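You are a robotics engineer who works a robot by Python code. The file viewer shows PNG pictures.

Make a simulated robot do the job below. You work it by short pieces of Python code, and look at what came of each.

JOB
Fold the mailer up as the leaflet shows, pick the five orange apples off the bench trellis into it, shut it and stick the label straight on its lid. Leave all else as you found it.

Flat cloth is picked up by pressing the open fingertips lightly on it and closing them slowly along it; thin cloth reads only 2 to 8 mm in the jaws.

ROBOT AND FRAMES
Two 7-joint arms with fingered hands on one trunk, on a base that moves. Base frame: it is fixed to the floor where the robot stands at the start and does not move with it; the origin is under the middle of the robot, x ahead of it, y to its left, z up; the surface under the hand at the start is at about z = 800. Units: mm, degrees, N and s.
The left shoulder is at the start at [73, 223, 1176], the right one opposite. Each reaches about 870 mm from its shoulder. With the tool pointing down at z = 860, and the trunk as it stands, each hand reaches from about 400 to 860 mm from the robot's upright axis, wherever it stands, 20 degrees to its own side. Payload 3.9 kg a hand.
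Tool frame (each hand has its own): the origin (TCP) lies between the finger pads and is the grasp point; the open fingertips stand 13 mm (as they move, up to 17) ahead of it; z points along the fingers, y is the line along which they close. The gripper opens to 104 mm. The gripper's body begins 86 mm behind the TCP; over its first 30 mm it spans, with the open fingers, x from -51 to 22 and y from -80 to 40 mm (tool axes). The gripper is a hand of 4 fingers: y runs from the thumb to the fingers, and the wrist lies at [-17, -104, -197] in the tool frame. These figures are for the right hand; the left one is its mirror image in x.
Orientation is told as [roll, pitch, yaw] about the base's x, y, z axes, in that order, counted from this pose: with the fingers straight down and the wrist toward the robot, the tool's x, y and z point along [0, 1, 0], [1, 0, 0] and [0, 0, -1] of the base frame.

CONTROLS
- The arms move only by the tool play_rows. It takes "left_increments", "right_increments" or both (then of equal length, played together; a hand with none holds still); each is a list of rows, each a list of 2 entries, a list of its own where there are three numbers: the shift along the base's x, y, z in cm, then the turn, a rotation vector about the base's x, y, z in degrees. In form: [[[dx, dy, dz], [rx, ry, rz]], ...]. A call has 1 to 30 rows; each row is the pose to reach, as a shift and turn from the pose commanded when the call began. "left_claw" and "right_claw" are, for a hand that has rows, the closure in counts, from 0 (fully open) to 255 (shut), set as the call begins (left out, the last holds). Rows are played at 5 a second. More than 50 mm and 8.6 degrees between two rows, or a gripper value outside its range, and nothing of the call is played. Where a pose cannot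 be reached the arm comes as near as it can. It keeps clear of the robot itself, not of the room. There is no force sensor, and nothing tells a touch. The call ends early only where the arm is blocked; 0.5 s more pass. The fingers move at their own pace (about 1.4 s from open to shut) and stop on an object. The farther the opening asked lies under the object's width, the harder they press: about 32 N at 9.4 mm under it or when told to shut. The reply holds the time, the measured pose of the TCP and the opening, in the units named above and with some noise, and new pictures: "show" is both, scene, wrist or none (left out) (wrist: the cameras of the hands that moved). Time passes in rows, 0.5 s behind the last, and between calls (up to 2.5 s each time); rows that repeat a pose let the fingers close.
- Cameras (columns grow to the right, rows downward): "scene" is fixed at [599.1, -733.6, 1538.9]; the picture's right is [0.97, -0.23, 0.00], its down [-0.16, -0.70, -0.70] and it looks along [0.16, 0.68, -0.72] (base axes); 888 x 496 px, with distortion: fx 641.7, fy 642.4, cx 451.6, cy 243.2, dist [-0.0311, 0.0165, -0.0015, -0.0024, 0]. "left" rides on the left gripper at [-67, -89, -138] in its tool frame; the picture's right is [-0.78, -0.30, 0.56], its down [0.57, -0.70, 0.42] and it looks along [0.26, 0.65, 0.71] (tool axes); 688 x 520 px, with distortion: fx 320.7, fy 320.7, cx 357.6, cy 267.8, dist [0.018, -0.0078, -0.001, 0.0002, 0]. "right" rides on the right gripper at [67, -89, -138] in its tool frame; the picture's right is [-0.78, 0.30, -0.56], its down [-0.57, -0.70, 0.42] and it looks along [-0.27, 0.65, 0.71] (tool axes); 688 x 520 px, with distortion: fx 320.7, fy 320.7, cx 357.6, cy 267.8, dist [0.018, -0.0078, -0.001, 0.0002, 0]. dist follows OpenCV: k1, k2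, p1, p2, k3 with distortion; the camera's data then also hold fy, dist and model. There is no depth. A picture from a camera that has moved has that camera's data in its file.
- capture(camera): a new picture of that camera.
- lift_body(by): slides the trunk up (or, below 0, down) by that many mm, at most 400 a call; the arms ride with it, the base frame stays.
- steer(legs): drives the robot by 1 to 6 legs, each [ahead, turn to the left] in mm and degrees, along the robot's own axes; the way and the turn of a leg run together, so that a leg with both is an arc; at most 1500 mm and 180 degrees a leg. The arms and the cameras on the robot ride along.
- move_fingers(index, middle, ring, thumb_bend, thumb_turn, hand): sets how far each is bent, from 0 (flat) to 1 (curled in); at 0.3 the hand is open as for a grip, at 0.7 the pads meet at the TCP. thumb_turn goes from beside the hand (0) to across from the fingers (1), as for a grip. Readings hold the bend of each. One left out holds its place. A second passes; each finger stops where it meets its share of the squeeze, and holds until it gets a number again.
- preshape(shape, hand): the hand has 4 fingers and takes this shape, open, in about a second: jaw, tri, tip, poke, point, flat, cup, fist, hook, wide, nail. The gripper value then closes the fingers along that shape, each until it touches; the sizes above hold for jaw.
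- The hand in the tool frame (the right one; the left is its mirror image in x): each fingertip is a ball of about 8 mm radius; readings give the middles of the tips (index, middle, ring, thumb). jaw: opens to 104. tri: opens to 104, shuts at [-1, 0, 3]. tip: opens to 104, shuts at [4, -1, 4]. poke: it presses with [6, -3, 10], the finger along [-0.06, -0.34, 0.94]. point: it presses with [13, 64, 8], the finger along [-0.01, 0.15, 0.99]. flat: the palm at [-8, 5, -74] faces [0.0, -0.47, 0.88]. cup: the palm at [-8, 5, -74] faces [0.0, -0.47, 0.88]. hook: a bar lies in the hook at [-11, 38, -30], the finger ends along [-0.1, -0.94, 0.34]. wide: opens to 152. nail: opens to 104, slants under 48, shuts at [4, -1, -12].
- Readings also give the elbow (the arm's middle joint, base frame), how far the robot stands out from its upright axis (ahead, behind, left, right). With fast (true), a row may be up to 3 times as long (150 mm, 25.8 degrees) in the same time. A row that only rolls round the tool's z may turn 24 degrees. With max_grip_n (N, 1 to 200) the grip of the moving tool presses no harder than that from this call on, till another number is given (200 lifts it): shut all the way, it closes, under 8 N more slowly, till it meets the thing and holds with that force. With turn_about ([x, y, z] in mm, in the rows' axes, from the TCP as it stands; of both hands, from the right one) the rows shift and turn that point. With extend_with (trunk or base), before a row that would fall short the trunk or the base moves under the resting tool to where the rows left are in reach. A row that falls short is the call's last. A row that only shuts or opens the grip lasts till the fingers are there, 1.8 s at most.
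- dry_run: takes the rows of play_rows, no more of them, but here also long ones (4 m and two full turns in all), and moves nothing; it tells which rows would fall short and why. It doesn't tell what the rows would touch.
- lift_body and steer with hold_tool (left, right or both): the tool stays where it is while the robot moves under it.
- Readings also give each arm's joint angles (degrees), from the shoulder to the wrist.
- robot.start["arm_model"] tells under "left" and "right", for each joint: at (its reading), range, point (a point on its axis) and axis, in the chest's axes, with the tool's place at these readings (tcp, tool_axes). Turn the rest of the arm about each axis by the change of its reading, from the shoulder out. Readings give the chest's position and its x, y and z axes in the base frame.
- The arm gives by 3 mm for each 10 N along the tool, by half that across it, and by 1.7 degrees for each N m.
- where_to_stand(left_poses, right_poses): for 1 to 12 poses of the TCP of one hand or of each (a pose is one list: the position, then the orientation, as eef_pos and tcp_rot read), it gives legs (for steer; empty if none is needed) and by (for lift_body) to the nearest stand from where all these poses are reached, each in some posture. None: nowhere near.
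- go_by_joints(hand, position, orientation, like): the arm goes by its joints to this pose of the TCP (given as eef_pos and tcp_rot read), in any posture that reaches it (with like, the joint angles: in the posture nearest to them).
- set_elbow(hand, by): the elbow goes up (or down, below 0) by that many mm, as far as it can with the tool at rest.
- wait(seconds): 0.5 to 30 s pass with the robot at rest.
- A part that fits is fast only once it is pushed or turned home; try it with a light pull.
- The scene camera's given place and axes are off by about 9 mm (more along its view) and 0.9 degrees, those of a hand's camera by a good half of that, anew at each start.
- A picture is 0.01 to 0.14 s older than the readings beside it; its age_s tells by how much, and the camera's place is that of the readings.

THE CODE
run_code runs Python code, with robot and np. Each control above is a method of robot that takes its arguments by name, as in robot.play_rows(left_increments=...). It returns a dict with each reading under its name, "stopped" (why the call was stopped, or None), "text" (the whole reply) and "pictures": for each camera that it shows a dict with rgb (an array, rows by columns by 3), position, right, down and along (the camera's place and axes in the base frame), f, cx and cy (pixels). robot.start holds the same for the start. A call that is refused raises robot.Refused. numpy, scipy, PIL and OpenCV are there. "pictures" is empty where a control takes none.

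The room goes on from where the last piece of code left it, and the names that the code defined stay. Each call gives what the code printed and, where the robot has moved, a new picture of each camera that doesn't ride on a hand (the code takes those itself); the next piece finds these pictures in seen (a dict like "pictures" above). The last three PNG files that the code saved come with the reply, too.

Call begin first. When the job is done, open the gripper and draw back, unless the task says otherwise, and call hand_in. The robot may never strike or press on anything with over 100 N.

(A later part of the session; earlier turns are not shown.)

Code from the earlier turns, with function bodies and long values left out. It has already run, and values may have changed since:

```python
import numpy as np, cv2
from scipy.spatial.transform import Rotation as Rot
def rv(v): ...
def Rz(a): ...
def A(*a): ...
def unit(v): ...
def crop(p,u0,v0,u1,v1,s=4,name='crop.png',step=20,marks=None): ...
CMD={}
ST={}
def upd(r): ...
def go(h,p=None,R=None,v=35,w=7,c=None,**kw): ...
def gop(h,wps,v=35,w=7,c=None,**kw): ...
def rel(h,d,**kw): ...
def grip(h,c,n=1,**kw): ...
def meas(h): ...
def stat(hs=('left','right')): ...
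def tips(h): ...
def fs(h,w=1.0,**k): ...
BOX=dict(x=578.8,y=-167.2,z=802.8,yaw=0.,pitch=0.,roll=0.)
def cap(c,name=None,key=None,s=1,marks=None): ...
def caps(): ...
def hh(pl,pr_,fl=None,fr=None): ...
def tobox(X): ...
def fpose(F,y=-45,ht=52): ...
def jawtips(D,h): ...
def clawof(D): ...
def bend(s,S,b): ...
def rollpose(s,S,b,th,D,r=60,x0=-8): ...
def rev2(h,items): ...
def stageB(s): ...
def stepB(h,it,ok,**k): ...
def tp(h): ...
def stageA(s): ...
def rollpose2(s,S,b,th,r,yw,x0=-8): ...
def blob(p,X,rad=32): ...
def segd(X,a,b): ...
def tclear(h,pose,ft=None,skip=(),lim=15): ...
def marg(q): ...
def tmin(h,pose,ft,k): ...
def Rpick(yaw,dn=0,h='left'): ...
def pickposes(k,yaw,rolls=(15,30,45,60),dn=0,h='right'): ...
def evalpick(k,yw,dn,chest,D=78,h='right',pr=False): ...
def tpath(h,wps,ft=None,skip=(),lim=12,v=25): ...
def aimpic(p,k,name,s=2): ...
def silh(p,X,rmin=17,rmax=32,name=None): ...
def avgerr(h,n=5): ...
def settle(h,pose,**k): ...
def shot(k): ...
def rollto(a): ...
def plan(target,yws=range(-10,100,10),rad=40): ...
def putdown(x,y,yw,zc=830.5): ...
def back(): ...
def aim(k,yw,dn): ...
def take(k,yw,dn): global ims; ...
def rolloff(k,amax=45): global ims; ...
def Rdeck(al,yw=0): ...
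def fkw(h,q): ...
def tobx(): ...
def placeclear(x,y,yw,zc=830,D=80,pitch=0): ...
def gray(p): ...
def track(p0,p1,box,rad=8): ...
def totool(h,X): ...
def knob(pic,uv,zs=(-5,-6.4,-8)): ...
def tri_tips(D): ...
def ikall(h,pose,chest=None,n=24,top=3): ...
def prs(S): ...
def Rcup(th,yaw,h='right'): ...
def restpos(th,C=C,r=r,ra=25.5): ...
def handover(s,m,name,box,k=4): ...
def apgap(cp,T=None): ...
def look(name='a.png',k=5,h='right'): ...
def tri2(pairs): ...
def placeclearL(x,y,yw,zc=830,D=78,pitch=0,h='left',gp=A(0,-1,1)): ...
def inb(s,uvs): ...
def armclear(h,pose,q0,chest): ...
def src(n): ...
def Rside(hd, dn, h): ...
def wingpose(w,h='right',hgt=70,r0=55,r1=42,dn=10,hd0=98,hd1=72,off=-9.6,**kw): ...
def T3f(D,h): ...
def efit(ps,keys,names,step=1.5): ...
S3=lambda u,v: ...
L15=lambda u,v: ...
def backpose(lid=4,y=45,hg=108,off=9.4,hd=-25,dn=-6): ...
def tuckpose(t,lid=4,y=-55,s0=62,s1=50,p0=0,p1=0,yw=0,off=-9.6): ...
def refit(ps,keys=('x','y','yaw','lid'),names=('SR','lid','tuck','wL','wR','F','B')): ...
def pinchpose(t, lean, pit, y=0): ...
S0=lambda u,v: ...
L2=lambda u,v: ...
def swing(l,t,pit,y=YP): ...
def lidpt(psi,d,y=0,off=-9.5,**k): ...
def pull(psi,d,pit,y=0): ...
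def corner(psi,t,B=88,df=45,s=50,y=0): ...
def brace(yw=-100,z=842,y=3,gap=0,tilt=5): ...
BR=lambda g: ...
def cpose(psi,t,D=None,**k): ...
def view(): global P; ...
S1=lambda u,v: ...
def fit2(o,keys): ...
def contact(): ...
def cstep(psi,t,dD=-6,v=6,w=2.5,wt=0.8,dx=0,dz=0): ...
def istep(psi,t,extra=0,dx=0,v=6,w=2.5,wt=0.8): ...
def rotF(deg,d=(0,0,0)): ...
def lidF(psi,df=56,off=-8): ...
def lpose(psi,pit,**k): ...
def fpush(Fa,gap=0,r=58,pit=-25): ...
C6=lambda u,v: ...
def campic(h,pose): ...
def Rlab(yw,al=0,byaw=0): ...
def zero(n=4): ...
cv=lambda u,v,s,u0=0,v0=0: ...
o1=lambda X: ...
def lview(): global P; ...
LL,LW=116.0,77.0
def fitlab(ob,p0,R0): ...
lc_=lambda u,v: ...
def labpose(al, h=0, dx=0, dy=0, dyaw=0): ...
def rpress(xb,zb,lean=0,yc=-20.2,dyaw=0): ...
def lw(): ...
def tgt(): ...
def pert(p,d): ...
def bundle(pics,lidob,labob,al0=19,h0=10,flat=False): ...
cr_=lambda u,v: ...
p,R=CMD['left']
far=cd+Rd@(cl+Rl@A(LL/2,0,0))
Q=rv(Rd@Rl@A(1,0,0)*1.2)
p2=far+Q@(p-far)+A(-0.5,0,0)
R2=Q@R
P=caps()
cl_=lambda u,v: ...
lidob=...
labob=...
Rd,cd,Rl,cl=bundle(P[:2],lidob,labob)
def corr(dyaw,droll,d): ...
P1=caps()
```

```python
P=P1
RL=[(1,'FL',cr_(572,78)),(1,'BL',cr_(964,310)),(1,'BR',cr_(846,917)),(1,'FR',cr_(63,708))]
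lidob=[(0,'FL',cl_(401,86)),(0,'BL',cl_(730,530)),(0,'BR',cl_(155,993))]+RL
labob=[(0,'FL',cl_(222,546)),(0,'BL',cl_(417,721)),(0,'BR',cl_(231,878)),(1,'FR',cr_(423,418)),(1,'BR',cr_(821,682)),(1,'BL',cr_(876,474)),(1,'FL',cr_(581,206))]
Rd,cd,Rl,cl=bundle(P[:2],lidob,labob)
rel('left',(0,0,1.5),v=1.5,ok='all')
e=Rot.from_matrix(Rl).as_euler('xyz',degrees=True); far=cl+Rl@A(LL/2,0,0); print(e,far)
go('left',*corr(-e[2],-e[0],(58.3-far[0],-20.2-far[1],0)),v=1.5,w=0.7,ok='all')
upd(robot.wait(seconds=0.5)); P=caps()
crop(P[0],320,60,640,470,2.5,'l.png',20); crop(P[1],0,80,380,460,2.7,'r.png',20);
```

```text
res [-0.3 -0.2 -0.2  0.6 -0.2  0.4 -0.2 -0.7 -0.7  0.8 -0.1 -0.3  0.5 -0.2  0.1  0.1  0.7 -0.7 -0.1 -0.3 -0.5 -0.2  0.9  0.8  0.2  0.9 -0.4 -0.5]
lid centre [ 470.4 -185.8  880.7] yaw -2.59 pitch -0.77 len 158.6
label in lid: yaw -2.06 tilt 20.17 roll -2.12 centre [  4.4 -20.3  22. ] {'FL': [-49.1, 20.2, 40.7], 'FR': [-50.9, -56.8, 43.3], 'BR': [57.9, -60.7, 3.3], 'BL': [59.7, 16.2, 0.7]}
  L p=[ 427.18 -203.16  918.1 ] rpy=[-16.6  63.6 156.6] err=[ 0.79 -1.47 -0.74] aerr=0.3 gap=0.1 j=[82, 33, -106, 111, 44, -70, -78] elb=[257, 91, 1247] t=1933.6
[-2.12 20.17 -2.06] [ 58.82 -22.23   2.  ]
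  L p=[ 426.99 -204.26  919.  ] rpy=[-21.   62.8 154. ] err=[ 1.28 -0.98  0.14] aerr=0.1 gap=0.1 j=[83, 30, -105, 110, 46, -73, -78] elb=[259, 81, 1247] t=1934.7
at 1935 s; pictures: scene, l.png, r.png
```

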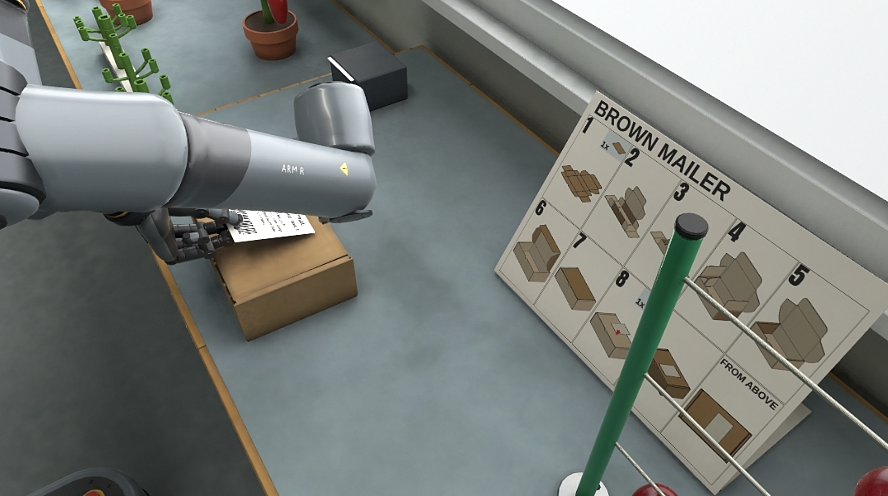

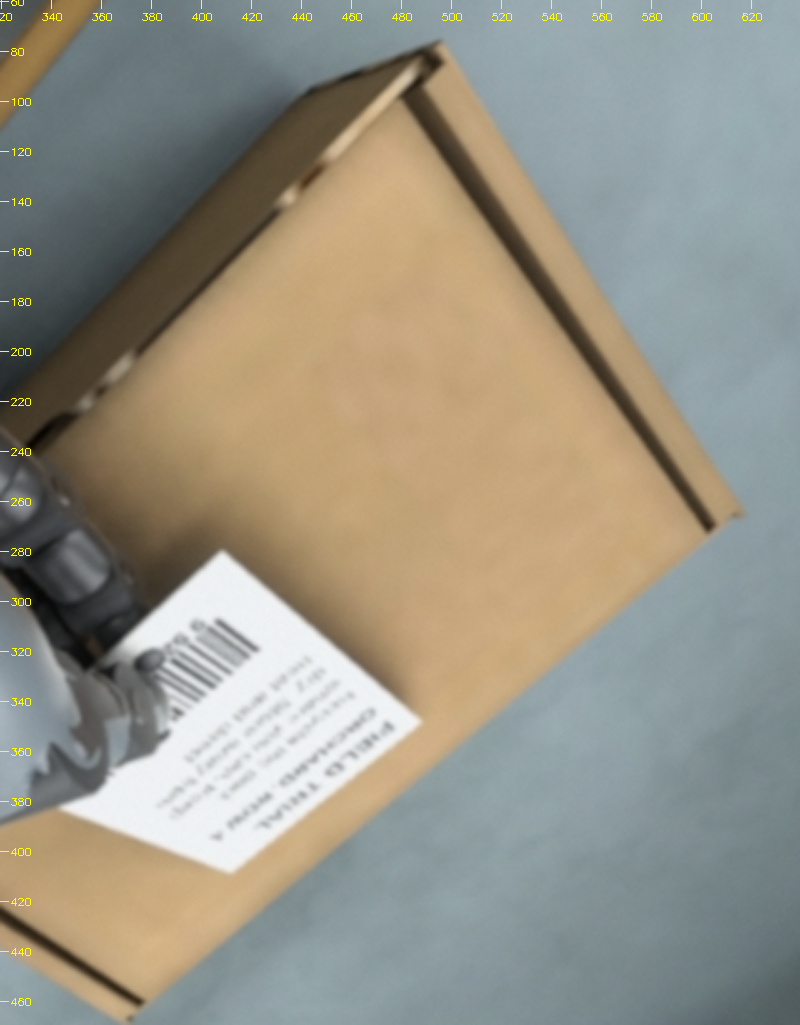

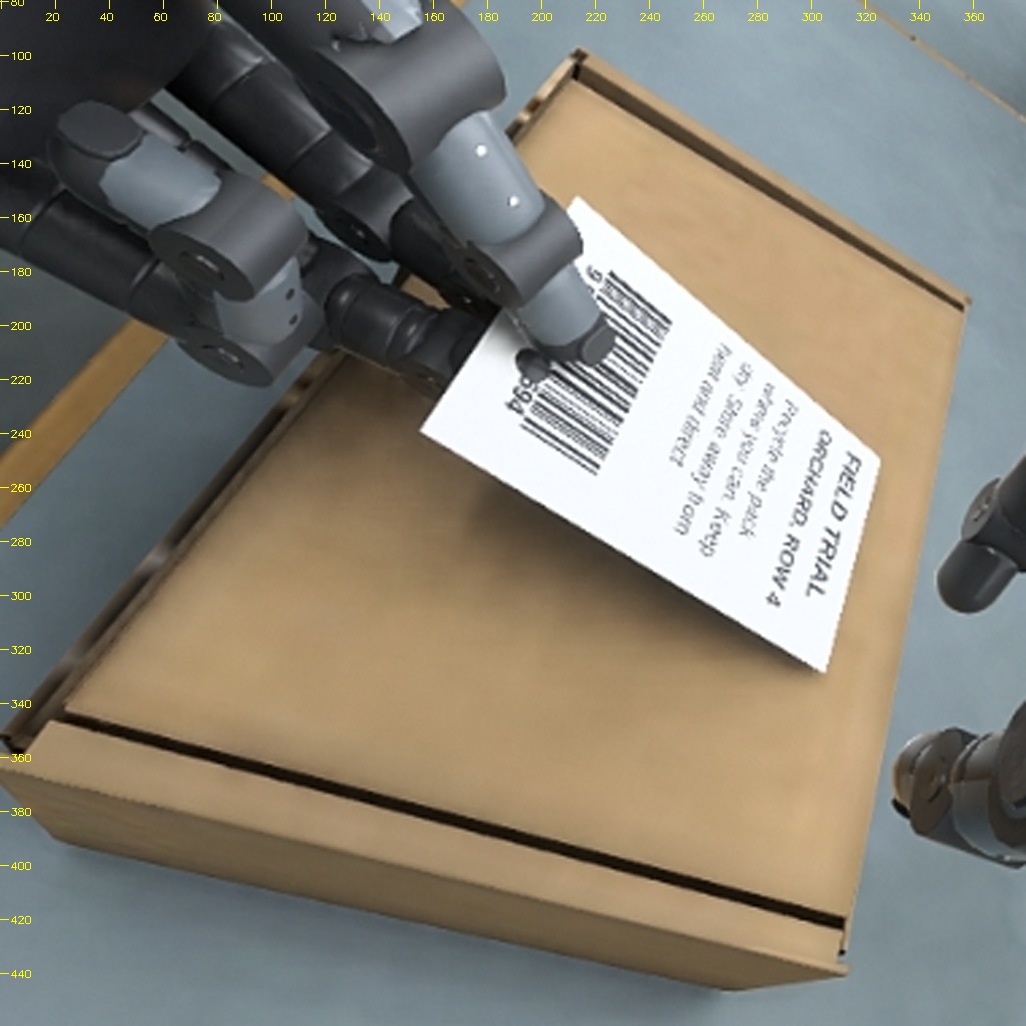

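```python
lidob=[(0,'FL',cl_(400,99)),(0,'BL',cl_(707,536)),(0,'BR',cl_(146,998))]+RL
labob=[(0,'FL',cl_(222,549)),(0,'BL',cl_(423,721)),(0,'BR',cl_(232,874)),(1,'FR',cr_(420,431)),(1,'BR',cr_(825,673)),(1,'BL',cr_(881,460)),(1,'FL',cr_(576,196))]
Rd,cd,Rl,cl=bundle(P[:2],lidob,labob)
def labcorners(p,guess,edges=((0,3),(3,2),(2,1),(1,0)),rng_=None):
    # guess: 4 px corners FL,FR,BR,BL ; fit each edge on the blue channel's half level
    im=p['rgb'][...,2].astype(np.float32); cen=np.mean(guess,0); L=[]
    for j,(a,b) in enumerate(edges):
        a,b=np.array(guess[a]),np.array(guess[b]); d=unit(b-a); nrm=A(-d[1],d[0]); nrm*=np.sign(nrm@(a-cen)); pts=[]
        for t in (rng_[j] if rng_ else np.linspace(.1,.9,20)):
            s=np.arange(-5,6.01,.25); X=a+(b-a)*t+s[:,None]*nrm
            v=cv2.remap(im,X[None,:,0].astype(np.float32),X[None,:,1].astype(np.float32),cv2.INTER_LINEAR)[0]
            hi,lo=v[:12].max(),v[-4:].mean()
            if hi-lo<50: continue
            i=np.where(v>(hi+lo)/2)[0][-1]
            if i+1<len(s): pts.append(X[i]+nrm*.25*(v[i]-(hi+lo)/2)/(v[i]-v[i+1]))
        L.append(np.array(pts))
    return L
def lineint(L):
    ln=[]
    for Q in L:
        c=Q.mean(0); d=np.linalg.svd(Q-c)[2][0]; ln.append((c,d))
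    def X(i,j): (c,d),(e,f)=ln[i],ln[j]; t=np.linalg.solve(np.array([d,-f]).T,e-c); return c+t[0]*d
    return np.array([X(3,0),X(2,3),X(1,2),X(0,1)])
G=np.array([cr_(576,196),cr_(420,431),cr_(825,673),cr_(881,460)])
RN=[np.linspace(.15,.9,20),np.linspace(.1,.9,20),np.linspace(.1,.9,20),np.r_[np.linspace(.05,.4,12),np.linspace(.93,.97,3)]]
for i in range(6):
    upd(robot.wait(seconds=0.7)); pr_=cap('right'); print(np.round(lineint(labcorners(pr_,G,rng_=RN)),1).tolist())
```

```text
res [-0.2 -0.1 -0.1  0.5 -0.2  0.5 -0.2 -0.7 -0.7  0.9 -0.1 -0.3  0.5 -0.2  0.1  0.2  0.2 -0.5  0.1 -0.5 -0.5 -0.4  1.   0.9  0.3  0.4 -0.4 -0.2]
lid centre [ 470.3 -185.5  880.5] yaw -2.62 pitch -0.78 len 158.8
label in lid: yaw 0.76 tilt 19.89 roll 1.95 centre [  4.1 -19.8  23.9] {'FL': [-50.5, 18.0, 44.8], 'FR': [-50.4, -59.0, 42.4], 'BR': [58.7, -57.5, 2.9], 'BL': [58.6, 19.4, 5.4]}
[[213.6, 152.2], [154.9, 239.0], [305.0, 329.0], [325.9, 249.5]]
[[213.6, 152.2], [154.9, 239.0], [305.0, 329.0], [325.9, 249.6]]
[[213.6, 152.4], [154.8, 238.7], [305.0, 329.2], [325.7, 249.9]]
[[214.3, 153.3], [154.7, 237.2], [304.3, 331.2], [325.5, 252.4]]
[[214.4, 153.3], [154.7, 237.2], [304.4, 331.2], [325.5, 252.4]]
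[[214.5, 153.3], [154.7, 237.2], [304.4, 331.2], [325.6, 252.4]]
at 1939 s; pictures: scene
```

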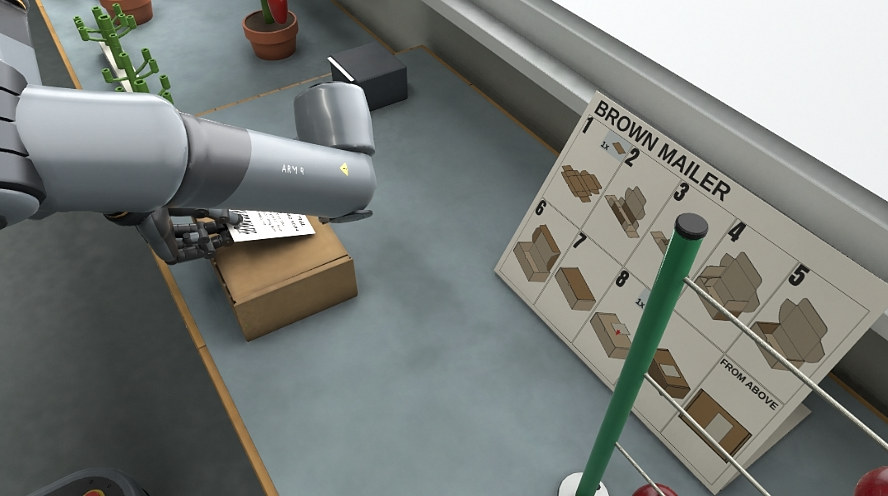

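```python
rel('left',(-0.3,-0.3,-3.6),v=1.2,ok='all')
BOX['x']=471.3; BOX['y']=-185.6; BOX['yaw']=-2.6
TR=np.array(ST['right_fingertips'],float); print(TR)
XB=58.3-1-11.5
a=rpress(XB+3,925); b=rpress(XB,898)
print(hh(CMD['left'],a),hh(CMD['left'],b))
gop('right',[a,b],v=10,w=4,ok='all')
upd(robot.wait(seconds=0.5)); P=caps()
crop(P[0],320,200,560,470,3.5,'l.png',20); crop(P[1],0,60,480,460,2.2,'r.png',20);
print(np.round([tobox(t) for t in tips('right')[[0,3]]],1))
```

```text
L p=[ 425.09 -205.38  914.6 ] rpy=[-21.   62.8 154. ] err=[-0.32 -1.79 -0.66] aerr=0.1 gap=0.1 j=[82, 30, -106, 109, 46, -72, -78] elb=[258, 80, 1245] t=1940.4
[[  9.2  21.1   3. ]
 [-11.1  -3.3 -45.5]
 [-30.5  -7.3 -54.8]
 [  0.1 -23.6   2.1]]
L.th3-R.th2=67 L.th3-R.th1=59
  R p=[ 520.15 -207.94  900.5 ] rpy=[ 0.2 -1.3 75.9] err=[-0.8  -0.11 -0.06] aerr=0.2 gap=30.6 j=[89, 35, -127, 63, 3, 32, 88] elb=[258, -475, 1276] t=1943.2
[[ 45.    2.5 898.1]
 [ 45.  -43.2 898. ]]
at 1944 s; pictures: scene, l.png, r.png
```

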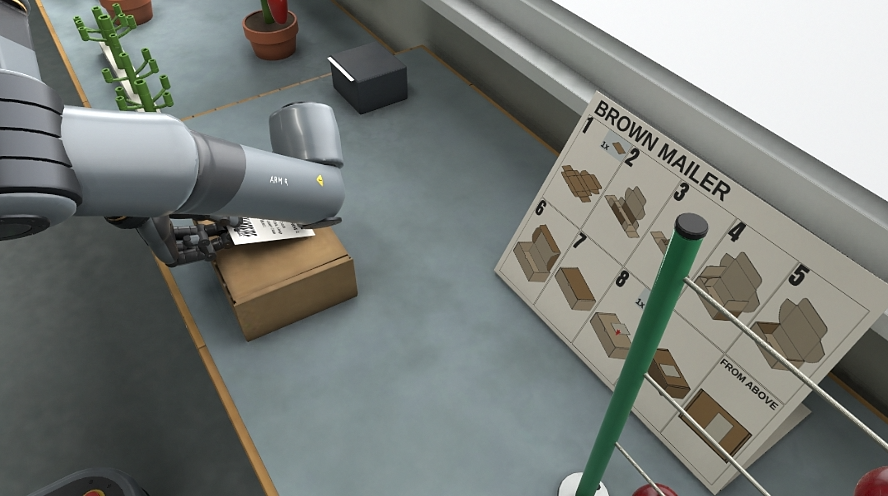

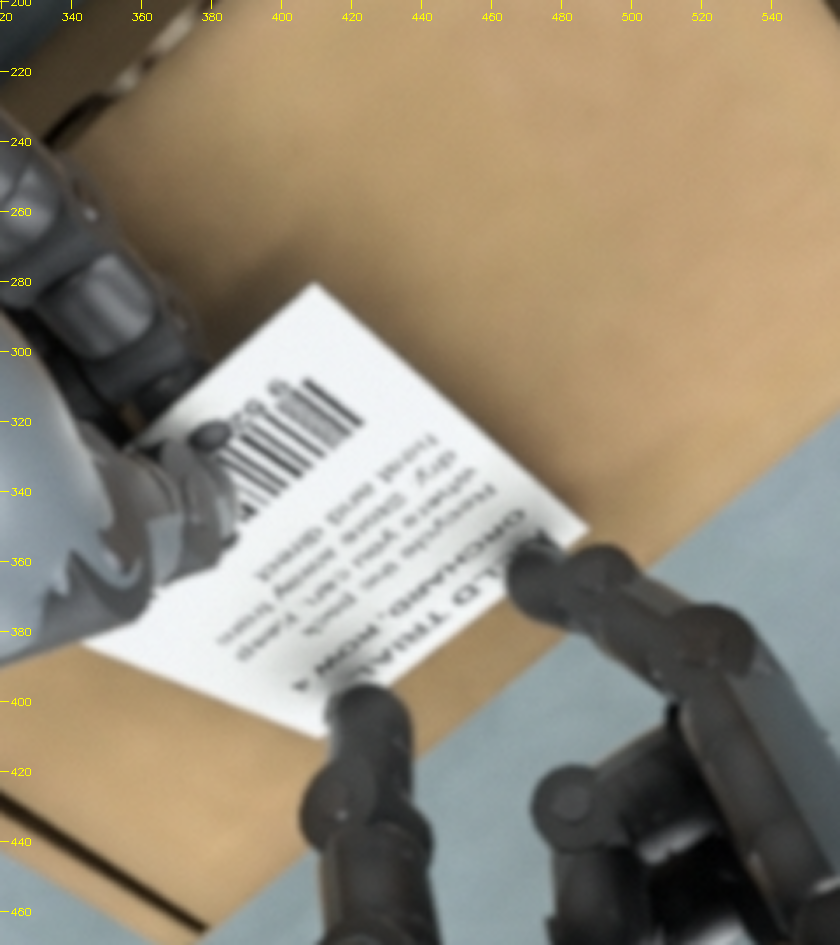

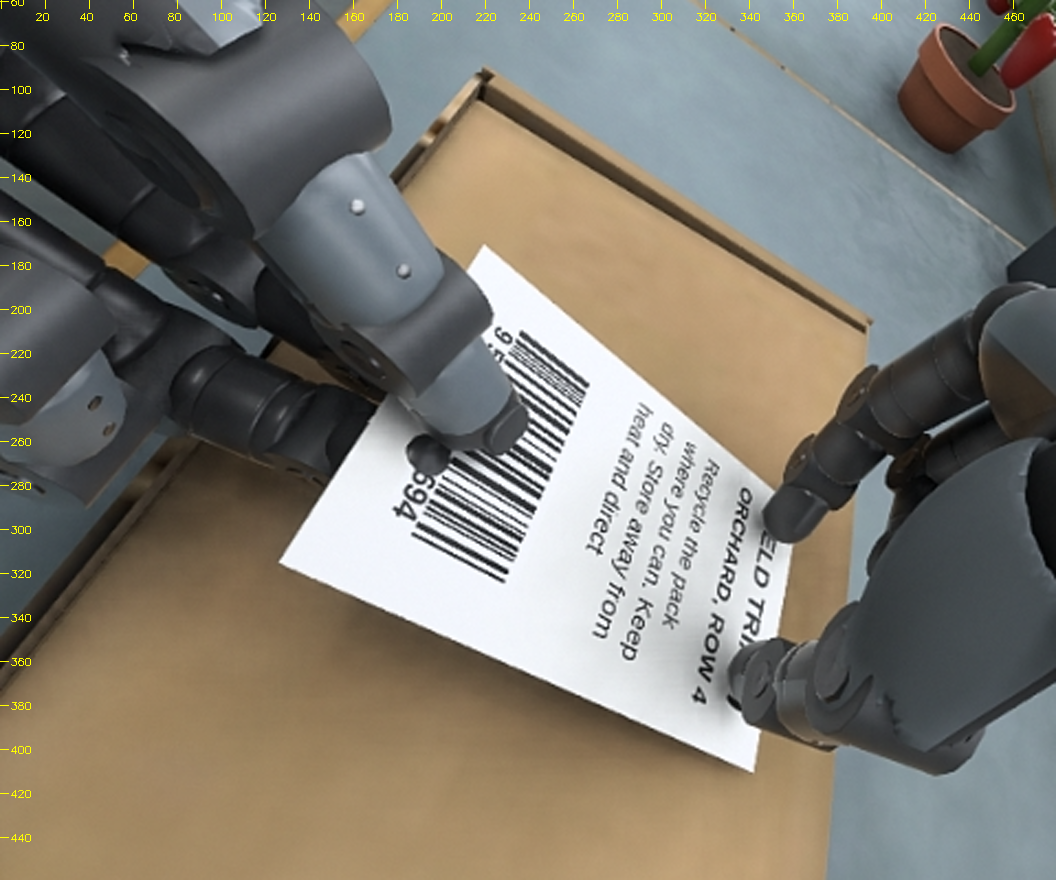

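```python
go('right',*rpress(XB,892.3),v=1.2,ok='all')
upd(robot.wait(seconds=0.7)); P=caps()
crop(P[0],320,60,640,470,2.5,'l.png',20); crop(P[1],0,60,480,460,2.2,'r.png',20);
print(np.round([tobox(t) for t in tips('right')[[0,3]]],1),ST['right_fingertips'])
```

```text
R p=[ 520.2  -207.22  898.3 ] rpy=[ 0.1 -1.2 75.9] err=[-0.75  0.61  3.44] aerr=0.2 gap=31.0 j=[89, 34, -127, 63, 3, 32, 87] elb=[259, -472, 1274] t=1944.8
[[ 45.    3.  896.1]
 [ 45.5 -42.2 895.3]] [[9.2, 21.1, 3.0], [-11.1, -3.3, -45.5], [-30.5, -7.3, -54.8], [-0.3, -23.1, 3.0]]
at 1946 s; pictures: scene, l.png, r.png
```

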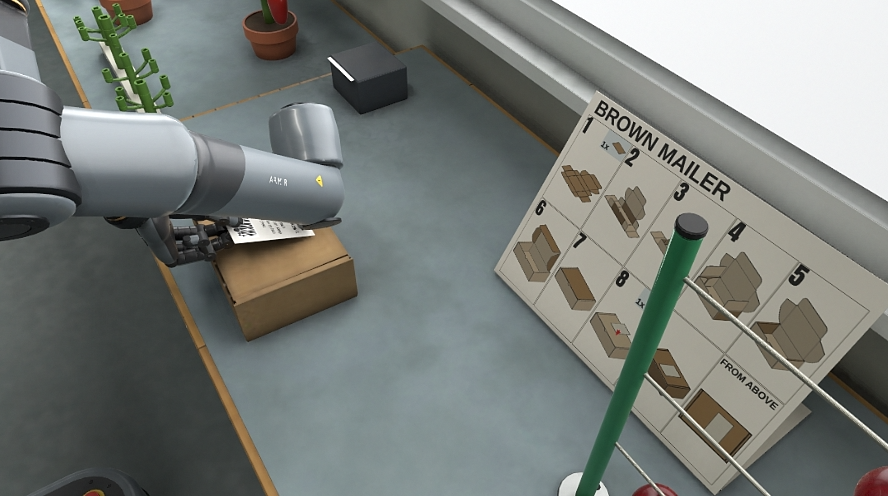

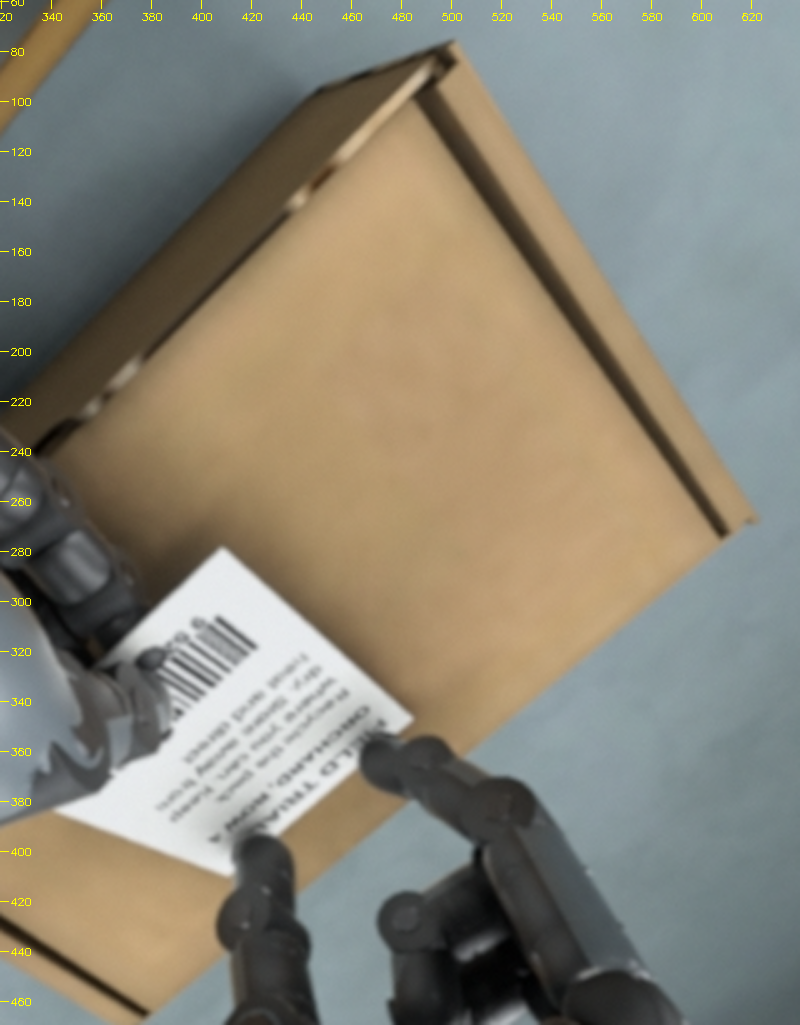

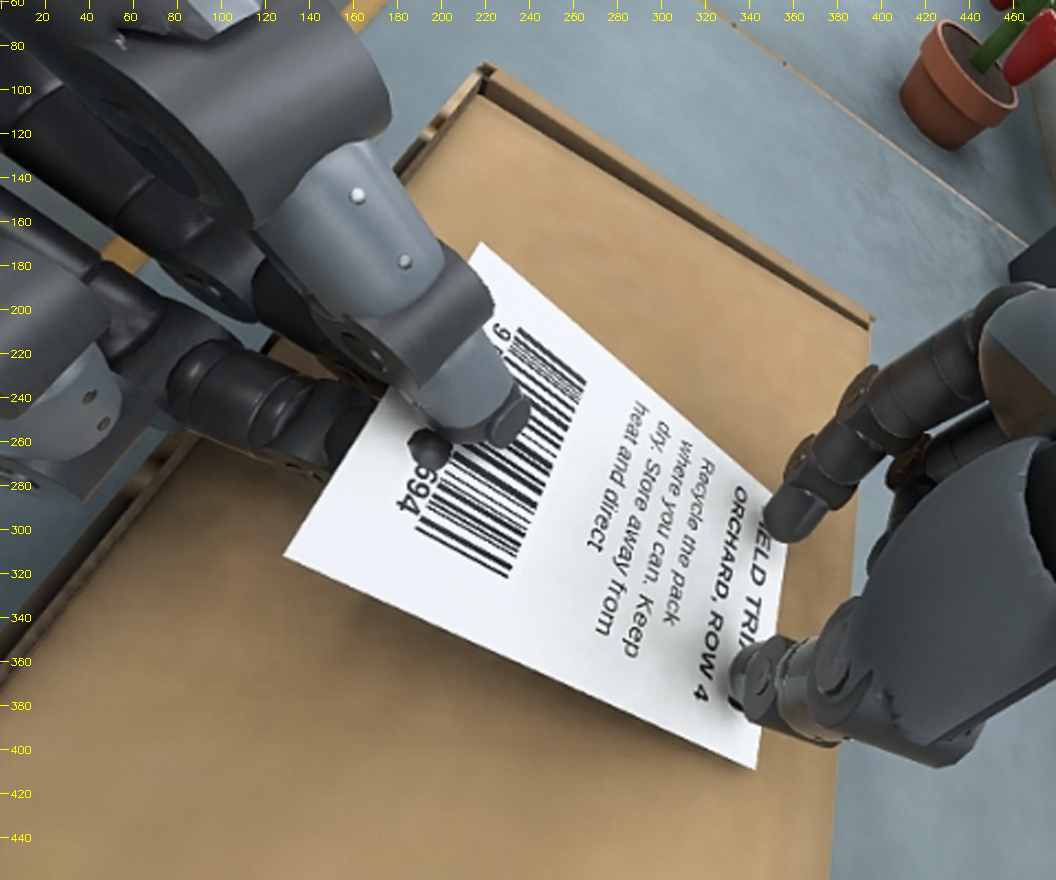

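```python
cr2=lambda u,v:cv(u,v,2.2,0,60)
lidob=[(0,'FL',cl_(413,98)),(0,'BL',cl_(721,541)),(0,'BR',cl_(151,1011)),(1,'FL',cr2(477,95)),(1,'BL',cr2(869,329))]
labob=[(0,'FL',cl_(222,546)),(0,'BL',cl_(414,719)),(0,'BR',cl_(229,877)),(1,'FR',cr2(283,555)),(1,'BR',cr2(756,770)),(1,'FL',cr2(481,241))]
Rd,cd,Rl,cl=bundle(P[:2],lidob,labob)
print(ST['left_bend'],ST['left_fingertips'])
```

```text
res [-0.3 -0.2  0.   0.3  0.3  0.2  0.6 -0.5 -0.8  0.3  0.3  0.2  0.3 -0.2 -0.7 -0.3 -0.  -0.1  0.5  0.1 -0.4  0.1]
lid centre [ 470.3 -184.   880.2] yaw -2.51 pitch -1.05 len 158.7
label in lid: yaw -0.14 tilt 20.86 roll 0.02 centre [  2.9 -21.6  19.9] {'FL': [-51.2, 17.1, 40.6], 'FR': [-51.4, -59.9, 40.6], 'BR': [57.0, -60.2, -0.7], 'BL': [57.2, 16.8, -0.7]}
[0.7, 0.71, 1.0, 0.69, 1.0] [[-7.0, 5.9, 4.2], [11.2, 2.7, 3.8], [29.7, -4.9, -64.2], [-1.2, -7.7, 1.9]]
at 1946 s; pictures: none, as the robot has not moved
```

```python
fs('left',w=0.5,thumb_bend=0.5)
bk=Rz(BOX['yaw'])@A(-1,0,0)
rel('left',bk*8,v=1.5,ok='all')
P=caps(); crop(P[0],320,60,640,470,2.5,'l.png',20); crop(P[1],0,60,480,460,2.2,'r.png',20); stat(['right'])
```

```text
{'thumb_bend': 0.5} [0.7, 0.71, 1.0, 0.57, 1.0] [[-7.0, 6.6, 3.6], [11.1, 4.1, 2.8], [29.7, -4.9, -64.2], [3.5, -33.7, 3.0]]
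  L p=[ 416.41 -202.32  914.9 ] rpy=[-21.   62.9 154. ] err=[-1.01  0.9  -0.36] aerr=0.2 gap=25.6 j=[82, 31, -106, 111, 45, -73, -76] elb=[258, 79, 1241] t=1948.8
  R p=[ 519.81 -207.71  898.  ] rpy=[ 0.1 -1.  75.9] err=[-1.14  0.12  3.14] aerr=0.2 gap=30.7 j=[89, 34, -127, 63, 3, 32, 87] elb=[255, -468, 1274] t=1948.8
at 1949 s; pictures: scene, l.png, r.png
```

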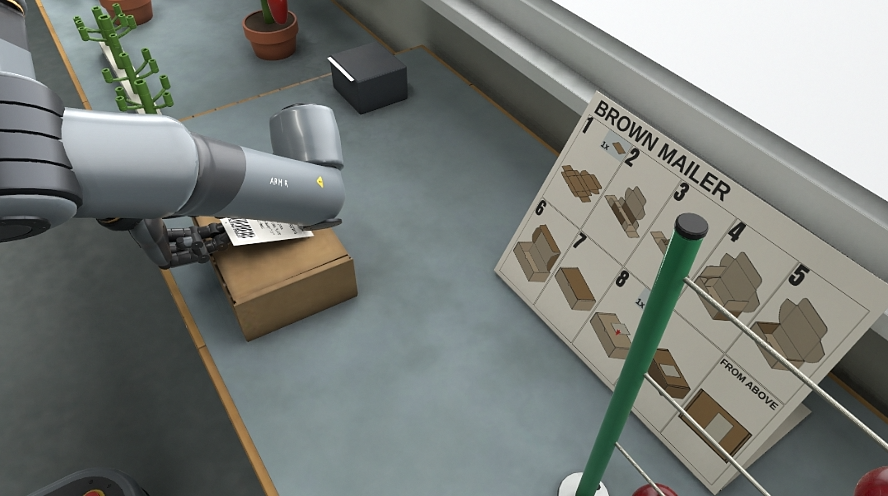

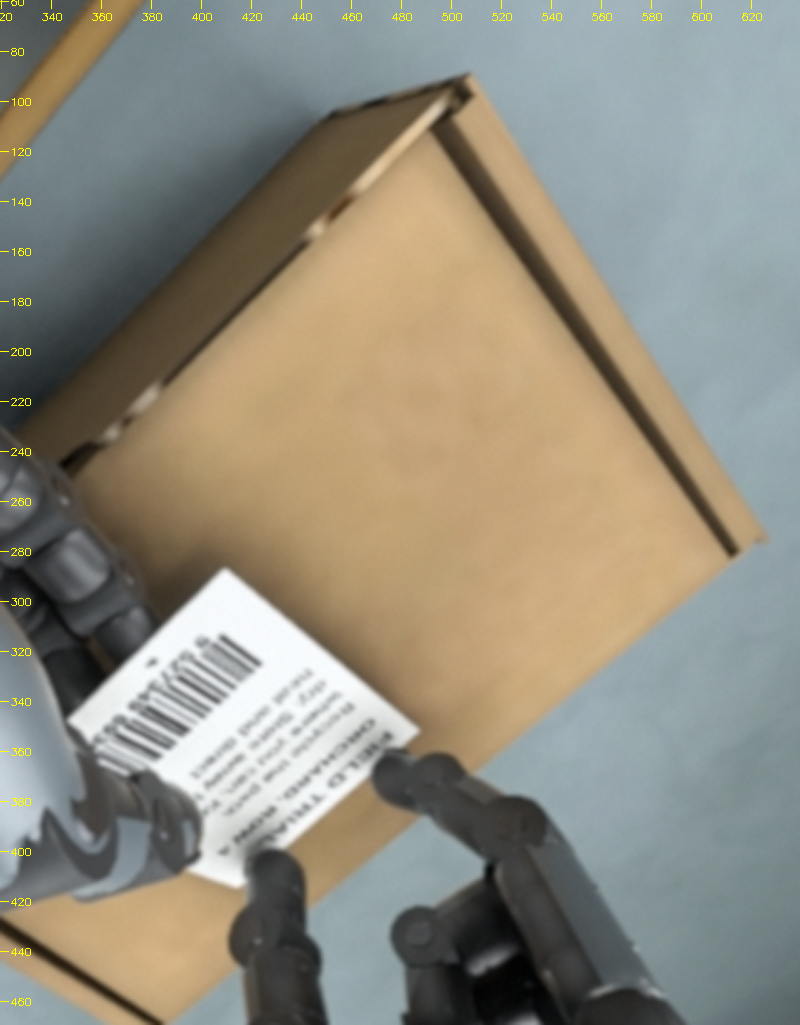

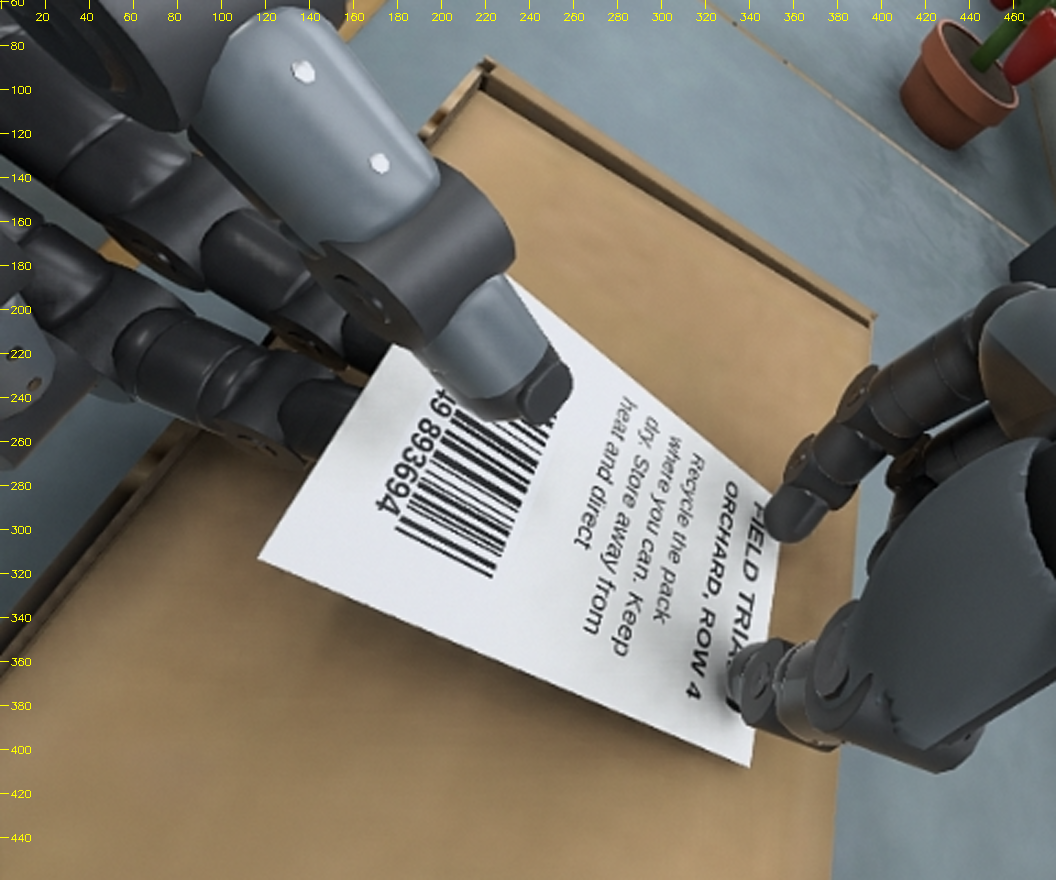

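```python
lidob=[(0,'FL',cl_(431,129)),(0,'BL',cl_(730,559)),(1,'FL',cr2(479,91)),(1,'BL',cr2(870,327))]
labob=[(0,'FL',cl_(225,567)),(0,'BL',cl_(420,731)),(0,'BR',cl_(237,888)),(1,'FR',cr2(257,558)),(1,'BR',cr2(749,768))]
Rd,cd,Rl,cl=bundle(P[:2],lidob,labob)
for t in tips('right')[[0,3]]: print(np.round(((t-cd)@Rd-cl)@Rl,1))
for t in tips('left')[[0,1]]: print(np.round(((t-cd)@Rd-cl)@Rl,1))
crop(P[0],400,320,520,440,8,'l.png',20); crop(P[1],300,260,400,420,6,'r.png',20);
```

```text
res [-0.3  0.1  0.4  0.1  0.3 -0.4 -0.5  0.4  0.2 -0.  -0.  -0.1 -0.4  0.  -0.1  0.1  0.3 -0.2]
lid centre [ 471.2 -181.8  880.4] yaw -2.34 pitch -0.69 len 159.5
label in lid: yaw 0.34 tilt 19.55 roll 0.36 centre [ -0.9 -23.4  18.1] {'FL': [-55.7, 14.7, 37.7], 'FR': [-55.4, -62.3, 37.3], 'BR': [53.9, -61.6, -1.6], 'BL': [53.6, 15.4, -1.1]}
[44.7 22.  11.9]
[ 44.8 -23.6  11.4]
[-52.2   9.1  -7.1]
[-51.9  -9.   -7.1]
at 1949 s; pictures: l.png, r.png
```

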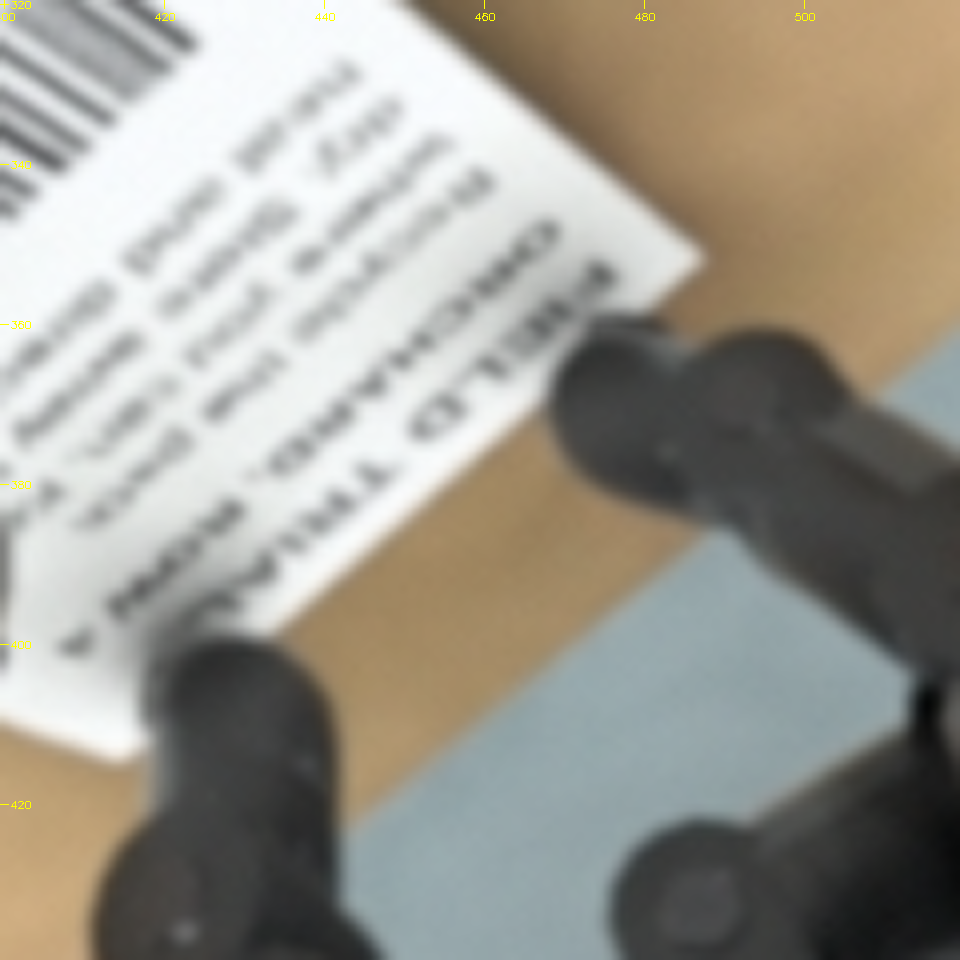

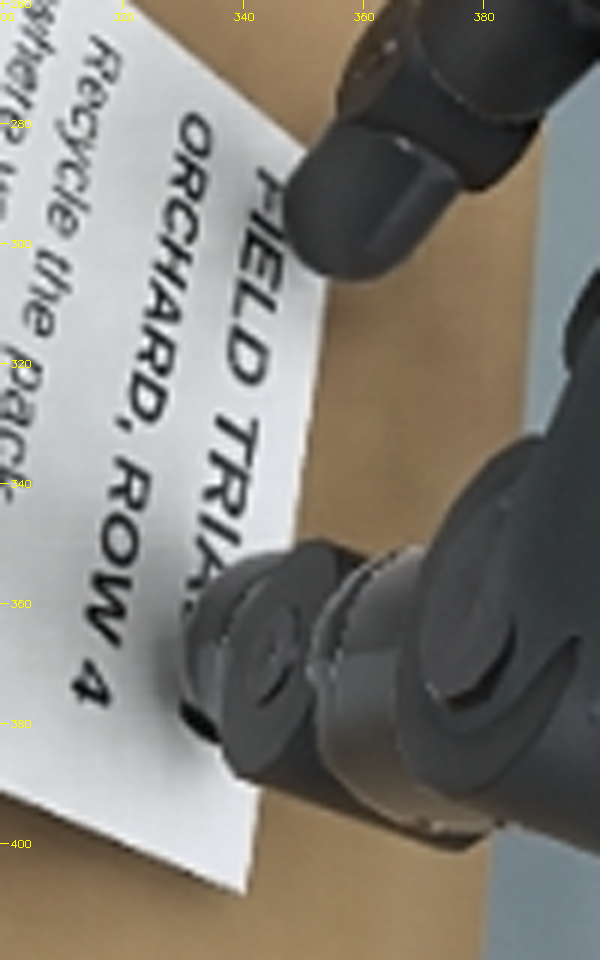

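```python
rel('left',Rz(BOX['yaw'])@A(7,0.8,0),v=1.5,ok='all')
upd(robot.wait(seconds=0.5))
P=caps(); crop(P[0],320,60,640,480,2.5,'l.png',20); crop(P[1],0,60,480,460,2.2,'r.png',20); stat(['right'])
```

```text
L p=[ 423.43 -204.98  915.6 ] rpy=[-21.1  62.9 154. ] err=[-1.02 -2.25  0.34] aerr=0.3 gap=25.5 j=[82, 30, -106, 110, 45, -73, -77] elb=[258, 77, 1247] t=1950.3
  R p=[ 519.88 -207.52  898.7 ] rpy=[ 0.1 -1.  75.9] err=[-1.07  0.31  3.84] aerr=0.2 gap=28.8 j=[89, 34, -127, 63, 3, 32, 87] elb=[255, -468, 1274] t=1950.8
at 1951 s; pictures: scene, l.png, r.png
```

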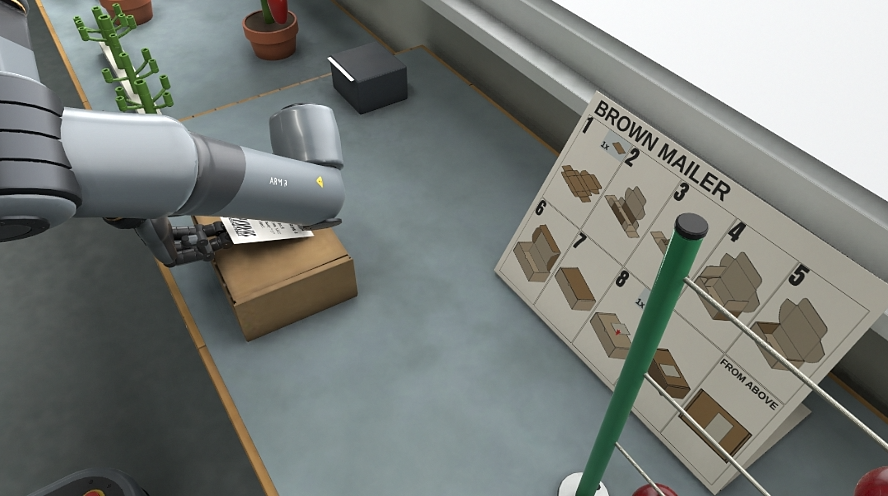

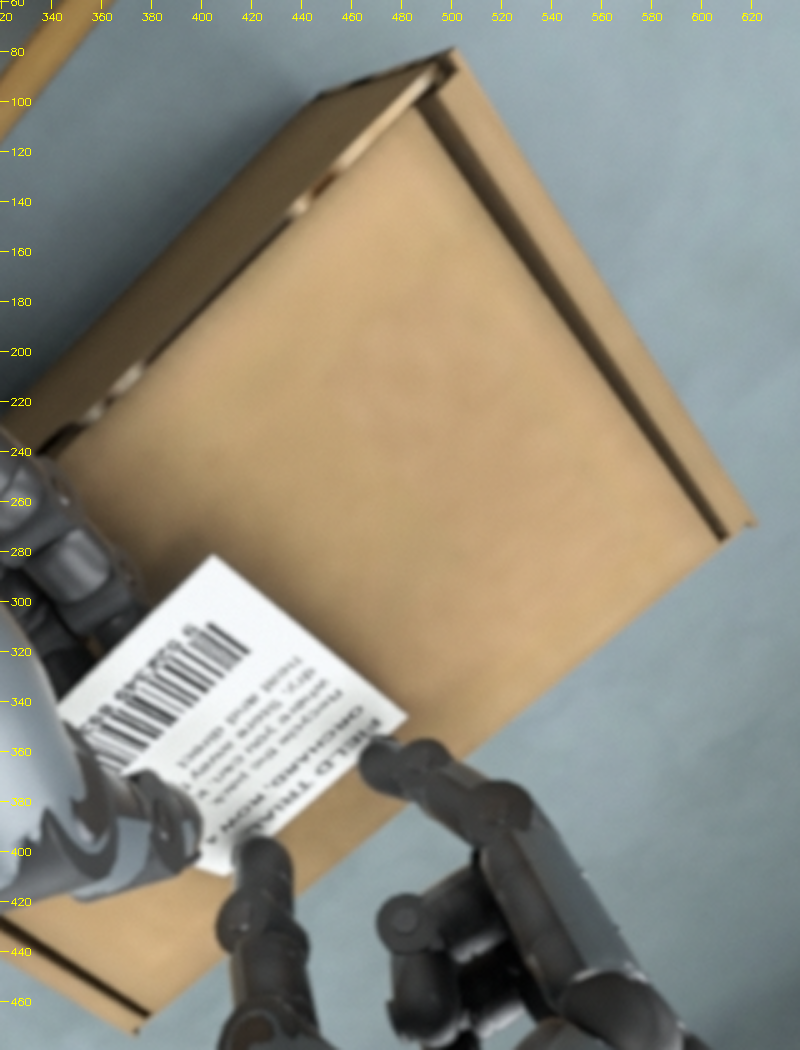

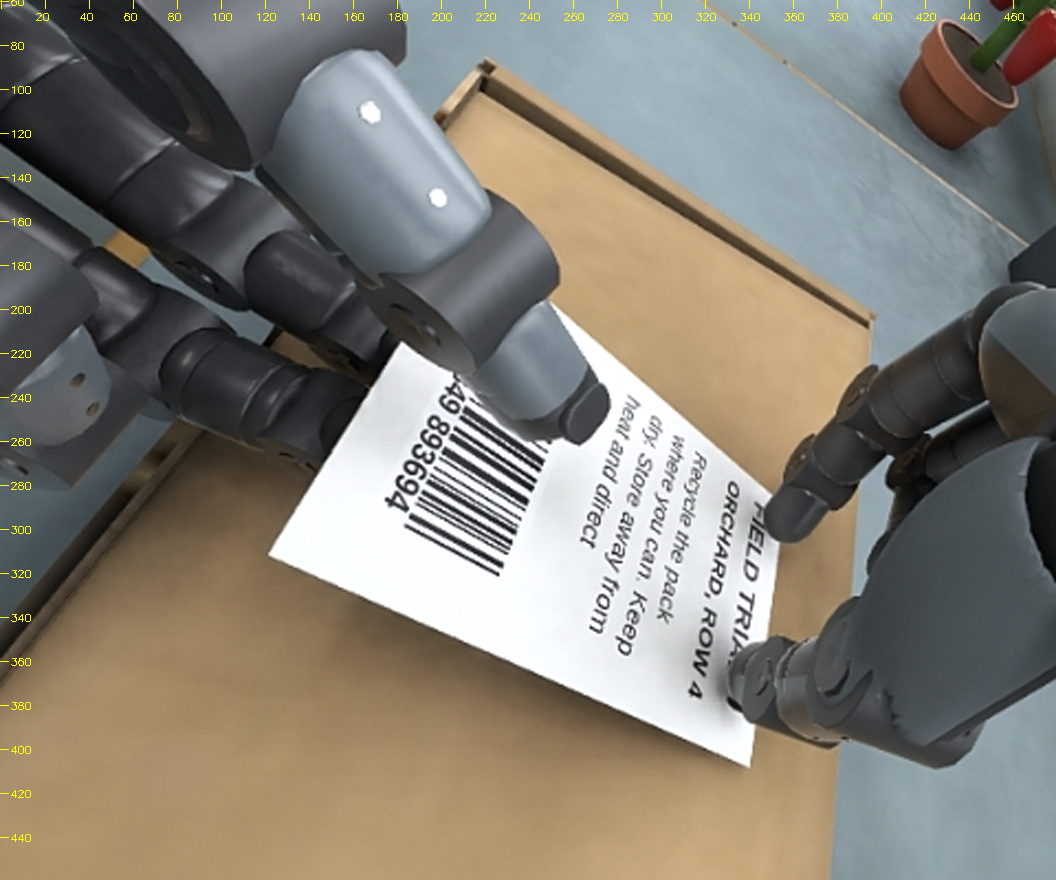

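```python
def zavg(h,n=3):
    o=[]
    for i in range(n): upd(robot.wait(seconds=0.5)); o.append(meas(h)[0])
    print(h,'mean err',np.round(np.mean(o,0)-CMD[h][0],1),np.round(np.mean(o,0),1))
zavg('right')
rel('right',(0,0,2.5),v=1.5,ok='all',quiet=True); zavg('right')
rel('right',(0,0,5),v=1.5,ok='all',quiet=True); zavg('right')
grip('left',255,n=6,max_grip_n=6,ok='all'); upd(robot.wait(seconds=1)); print(ST['left_fingertips'])
P=caps(); crop(P[0],320,60,640,480,2.5,'l.png',20); crop(P[1],0,60,480,460,2.2,'r.png',20);
```

```text
right mean err [-0.4  0.6  3.9] [ 520.5 -207.2  898.8]
right mean err [-1.2  0.7  1.6] [ 519.8 -207.1  899. ]
right mean err [-1.5  0.6  0.1] [ 519.4 -207.3  902.5]
  L p=[ 424.52 -204.32  916.  ] rpy=[-21.1  62.8 153.9] err=[ 0.07 -1.58  0.74] aerr=0.1 gap=0.0 j=[82, 30, -106, 110, 45, -73, -77] elb=[258, 77, 1247] t=1958.9
[[-7.1, 3.7, 3.8], [11.6, 1.7, 3.9], [30.9, -5.2, -63.9], [-0.3, -10.1, 3.3]]
at 1960 s; pictures: scene, l.png, r.png
```

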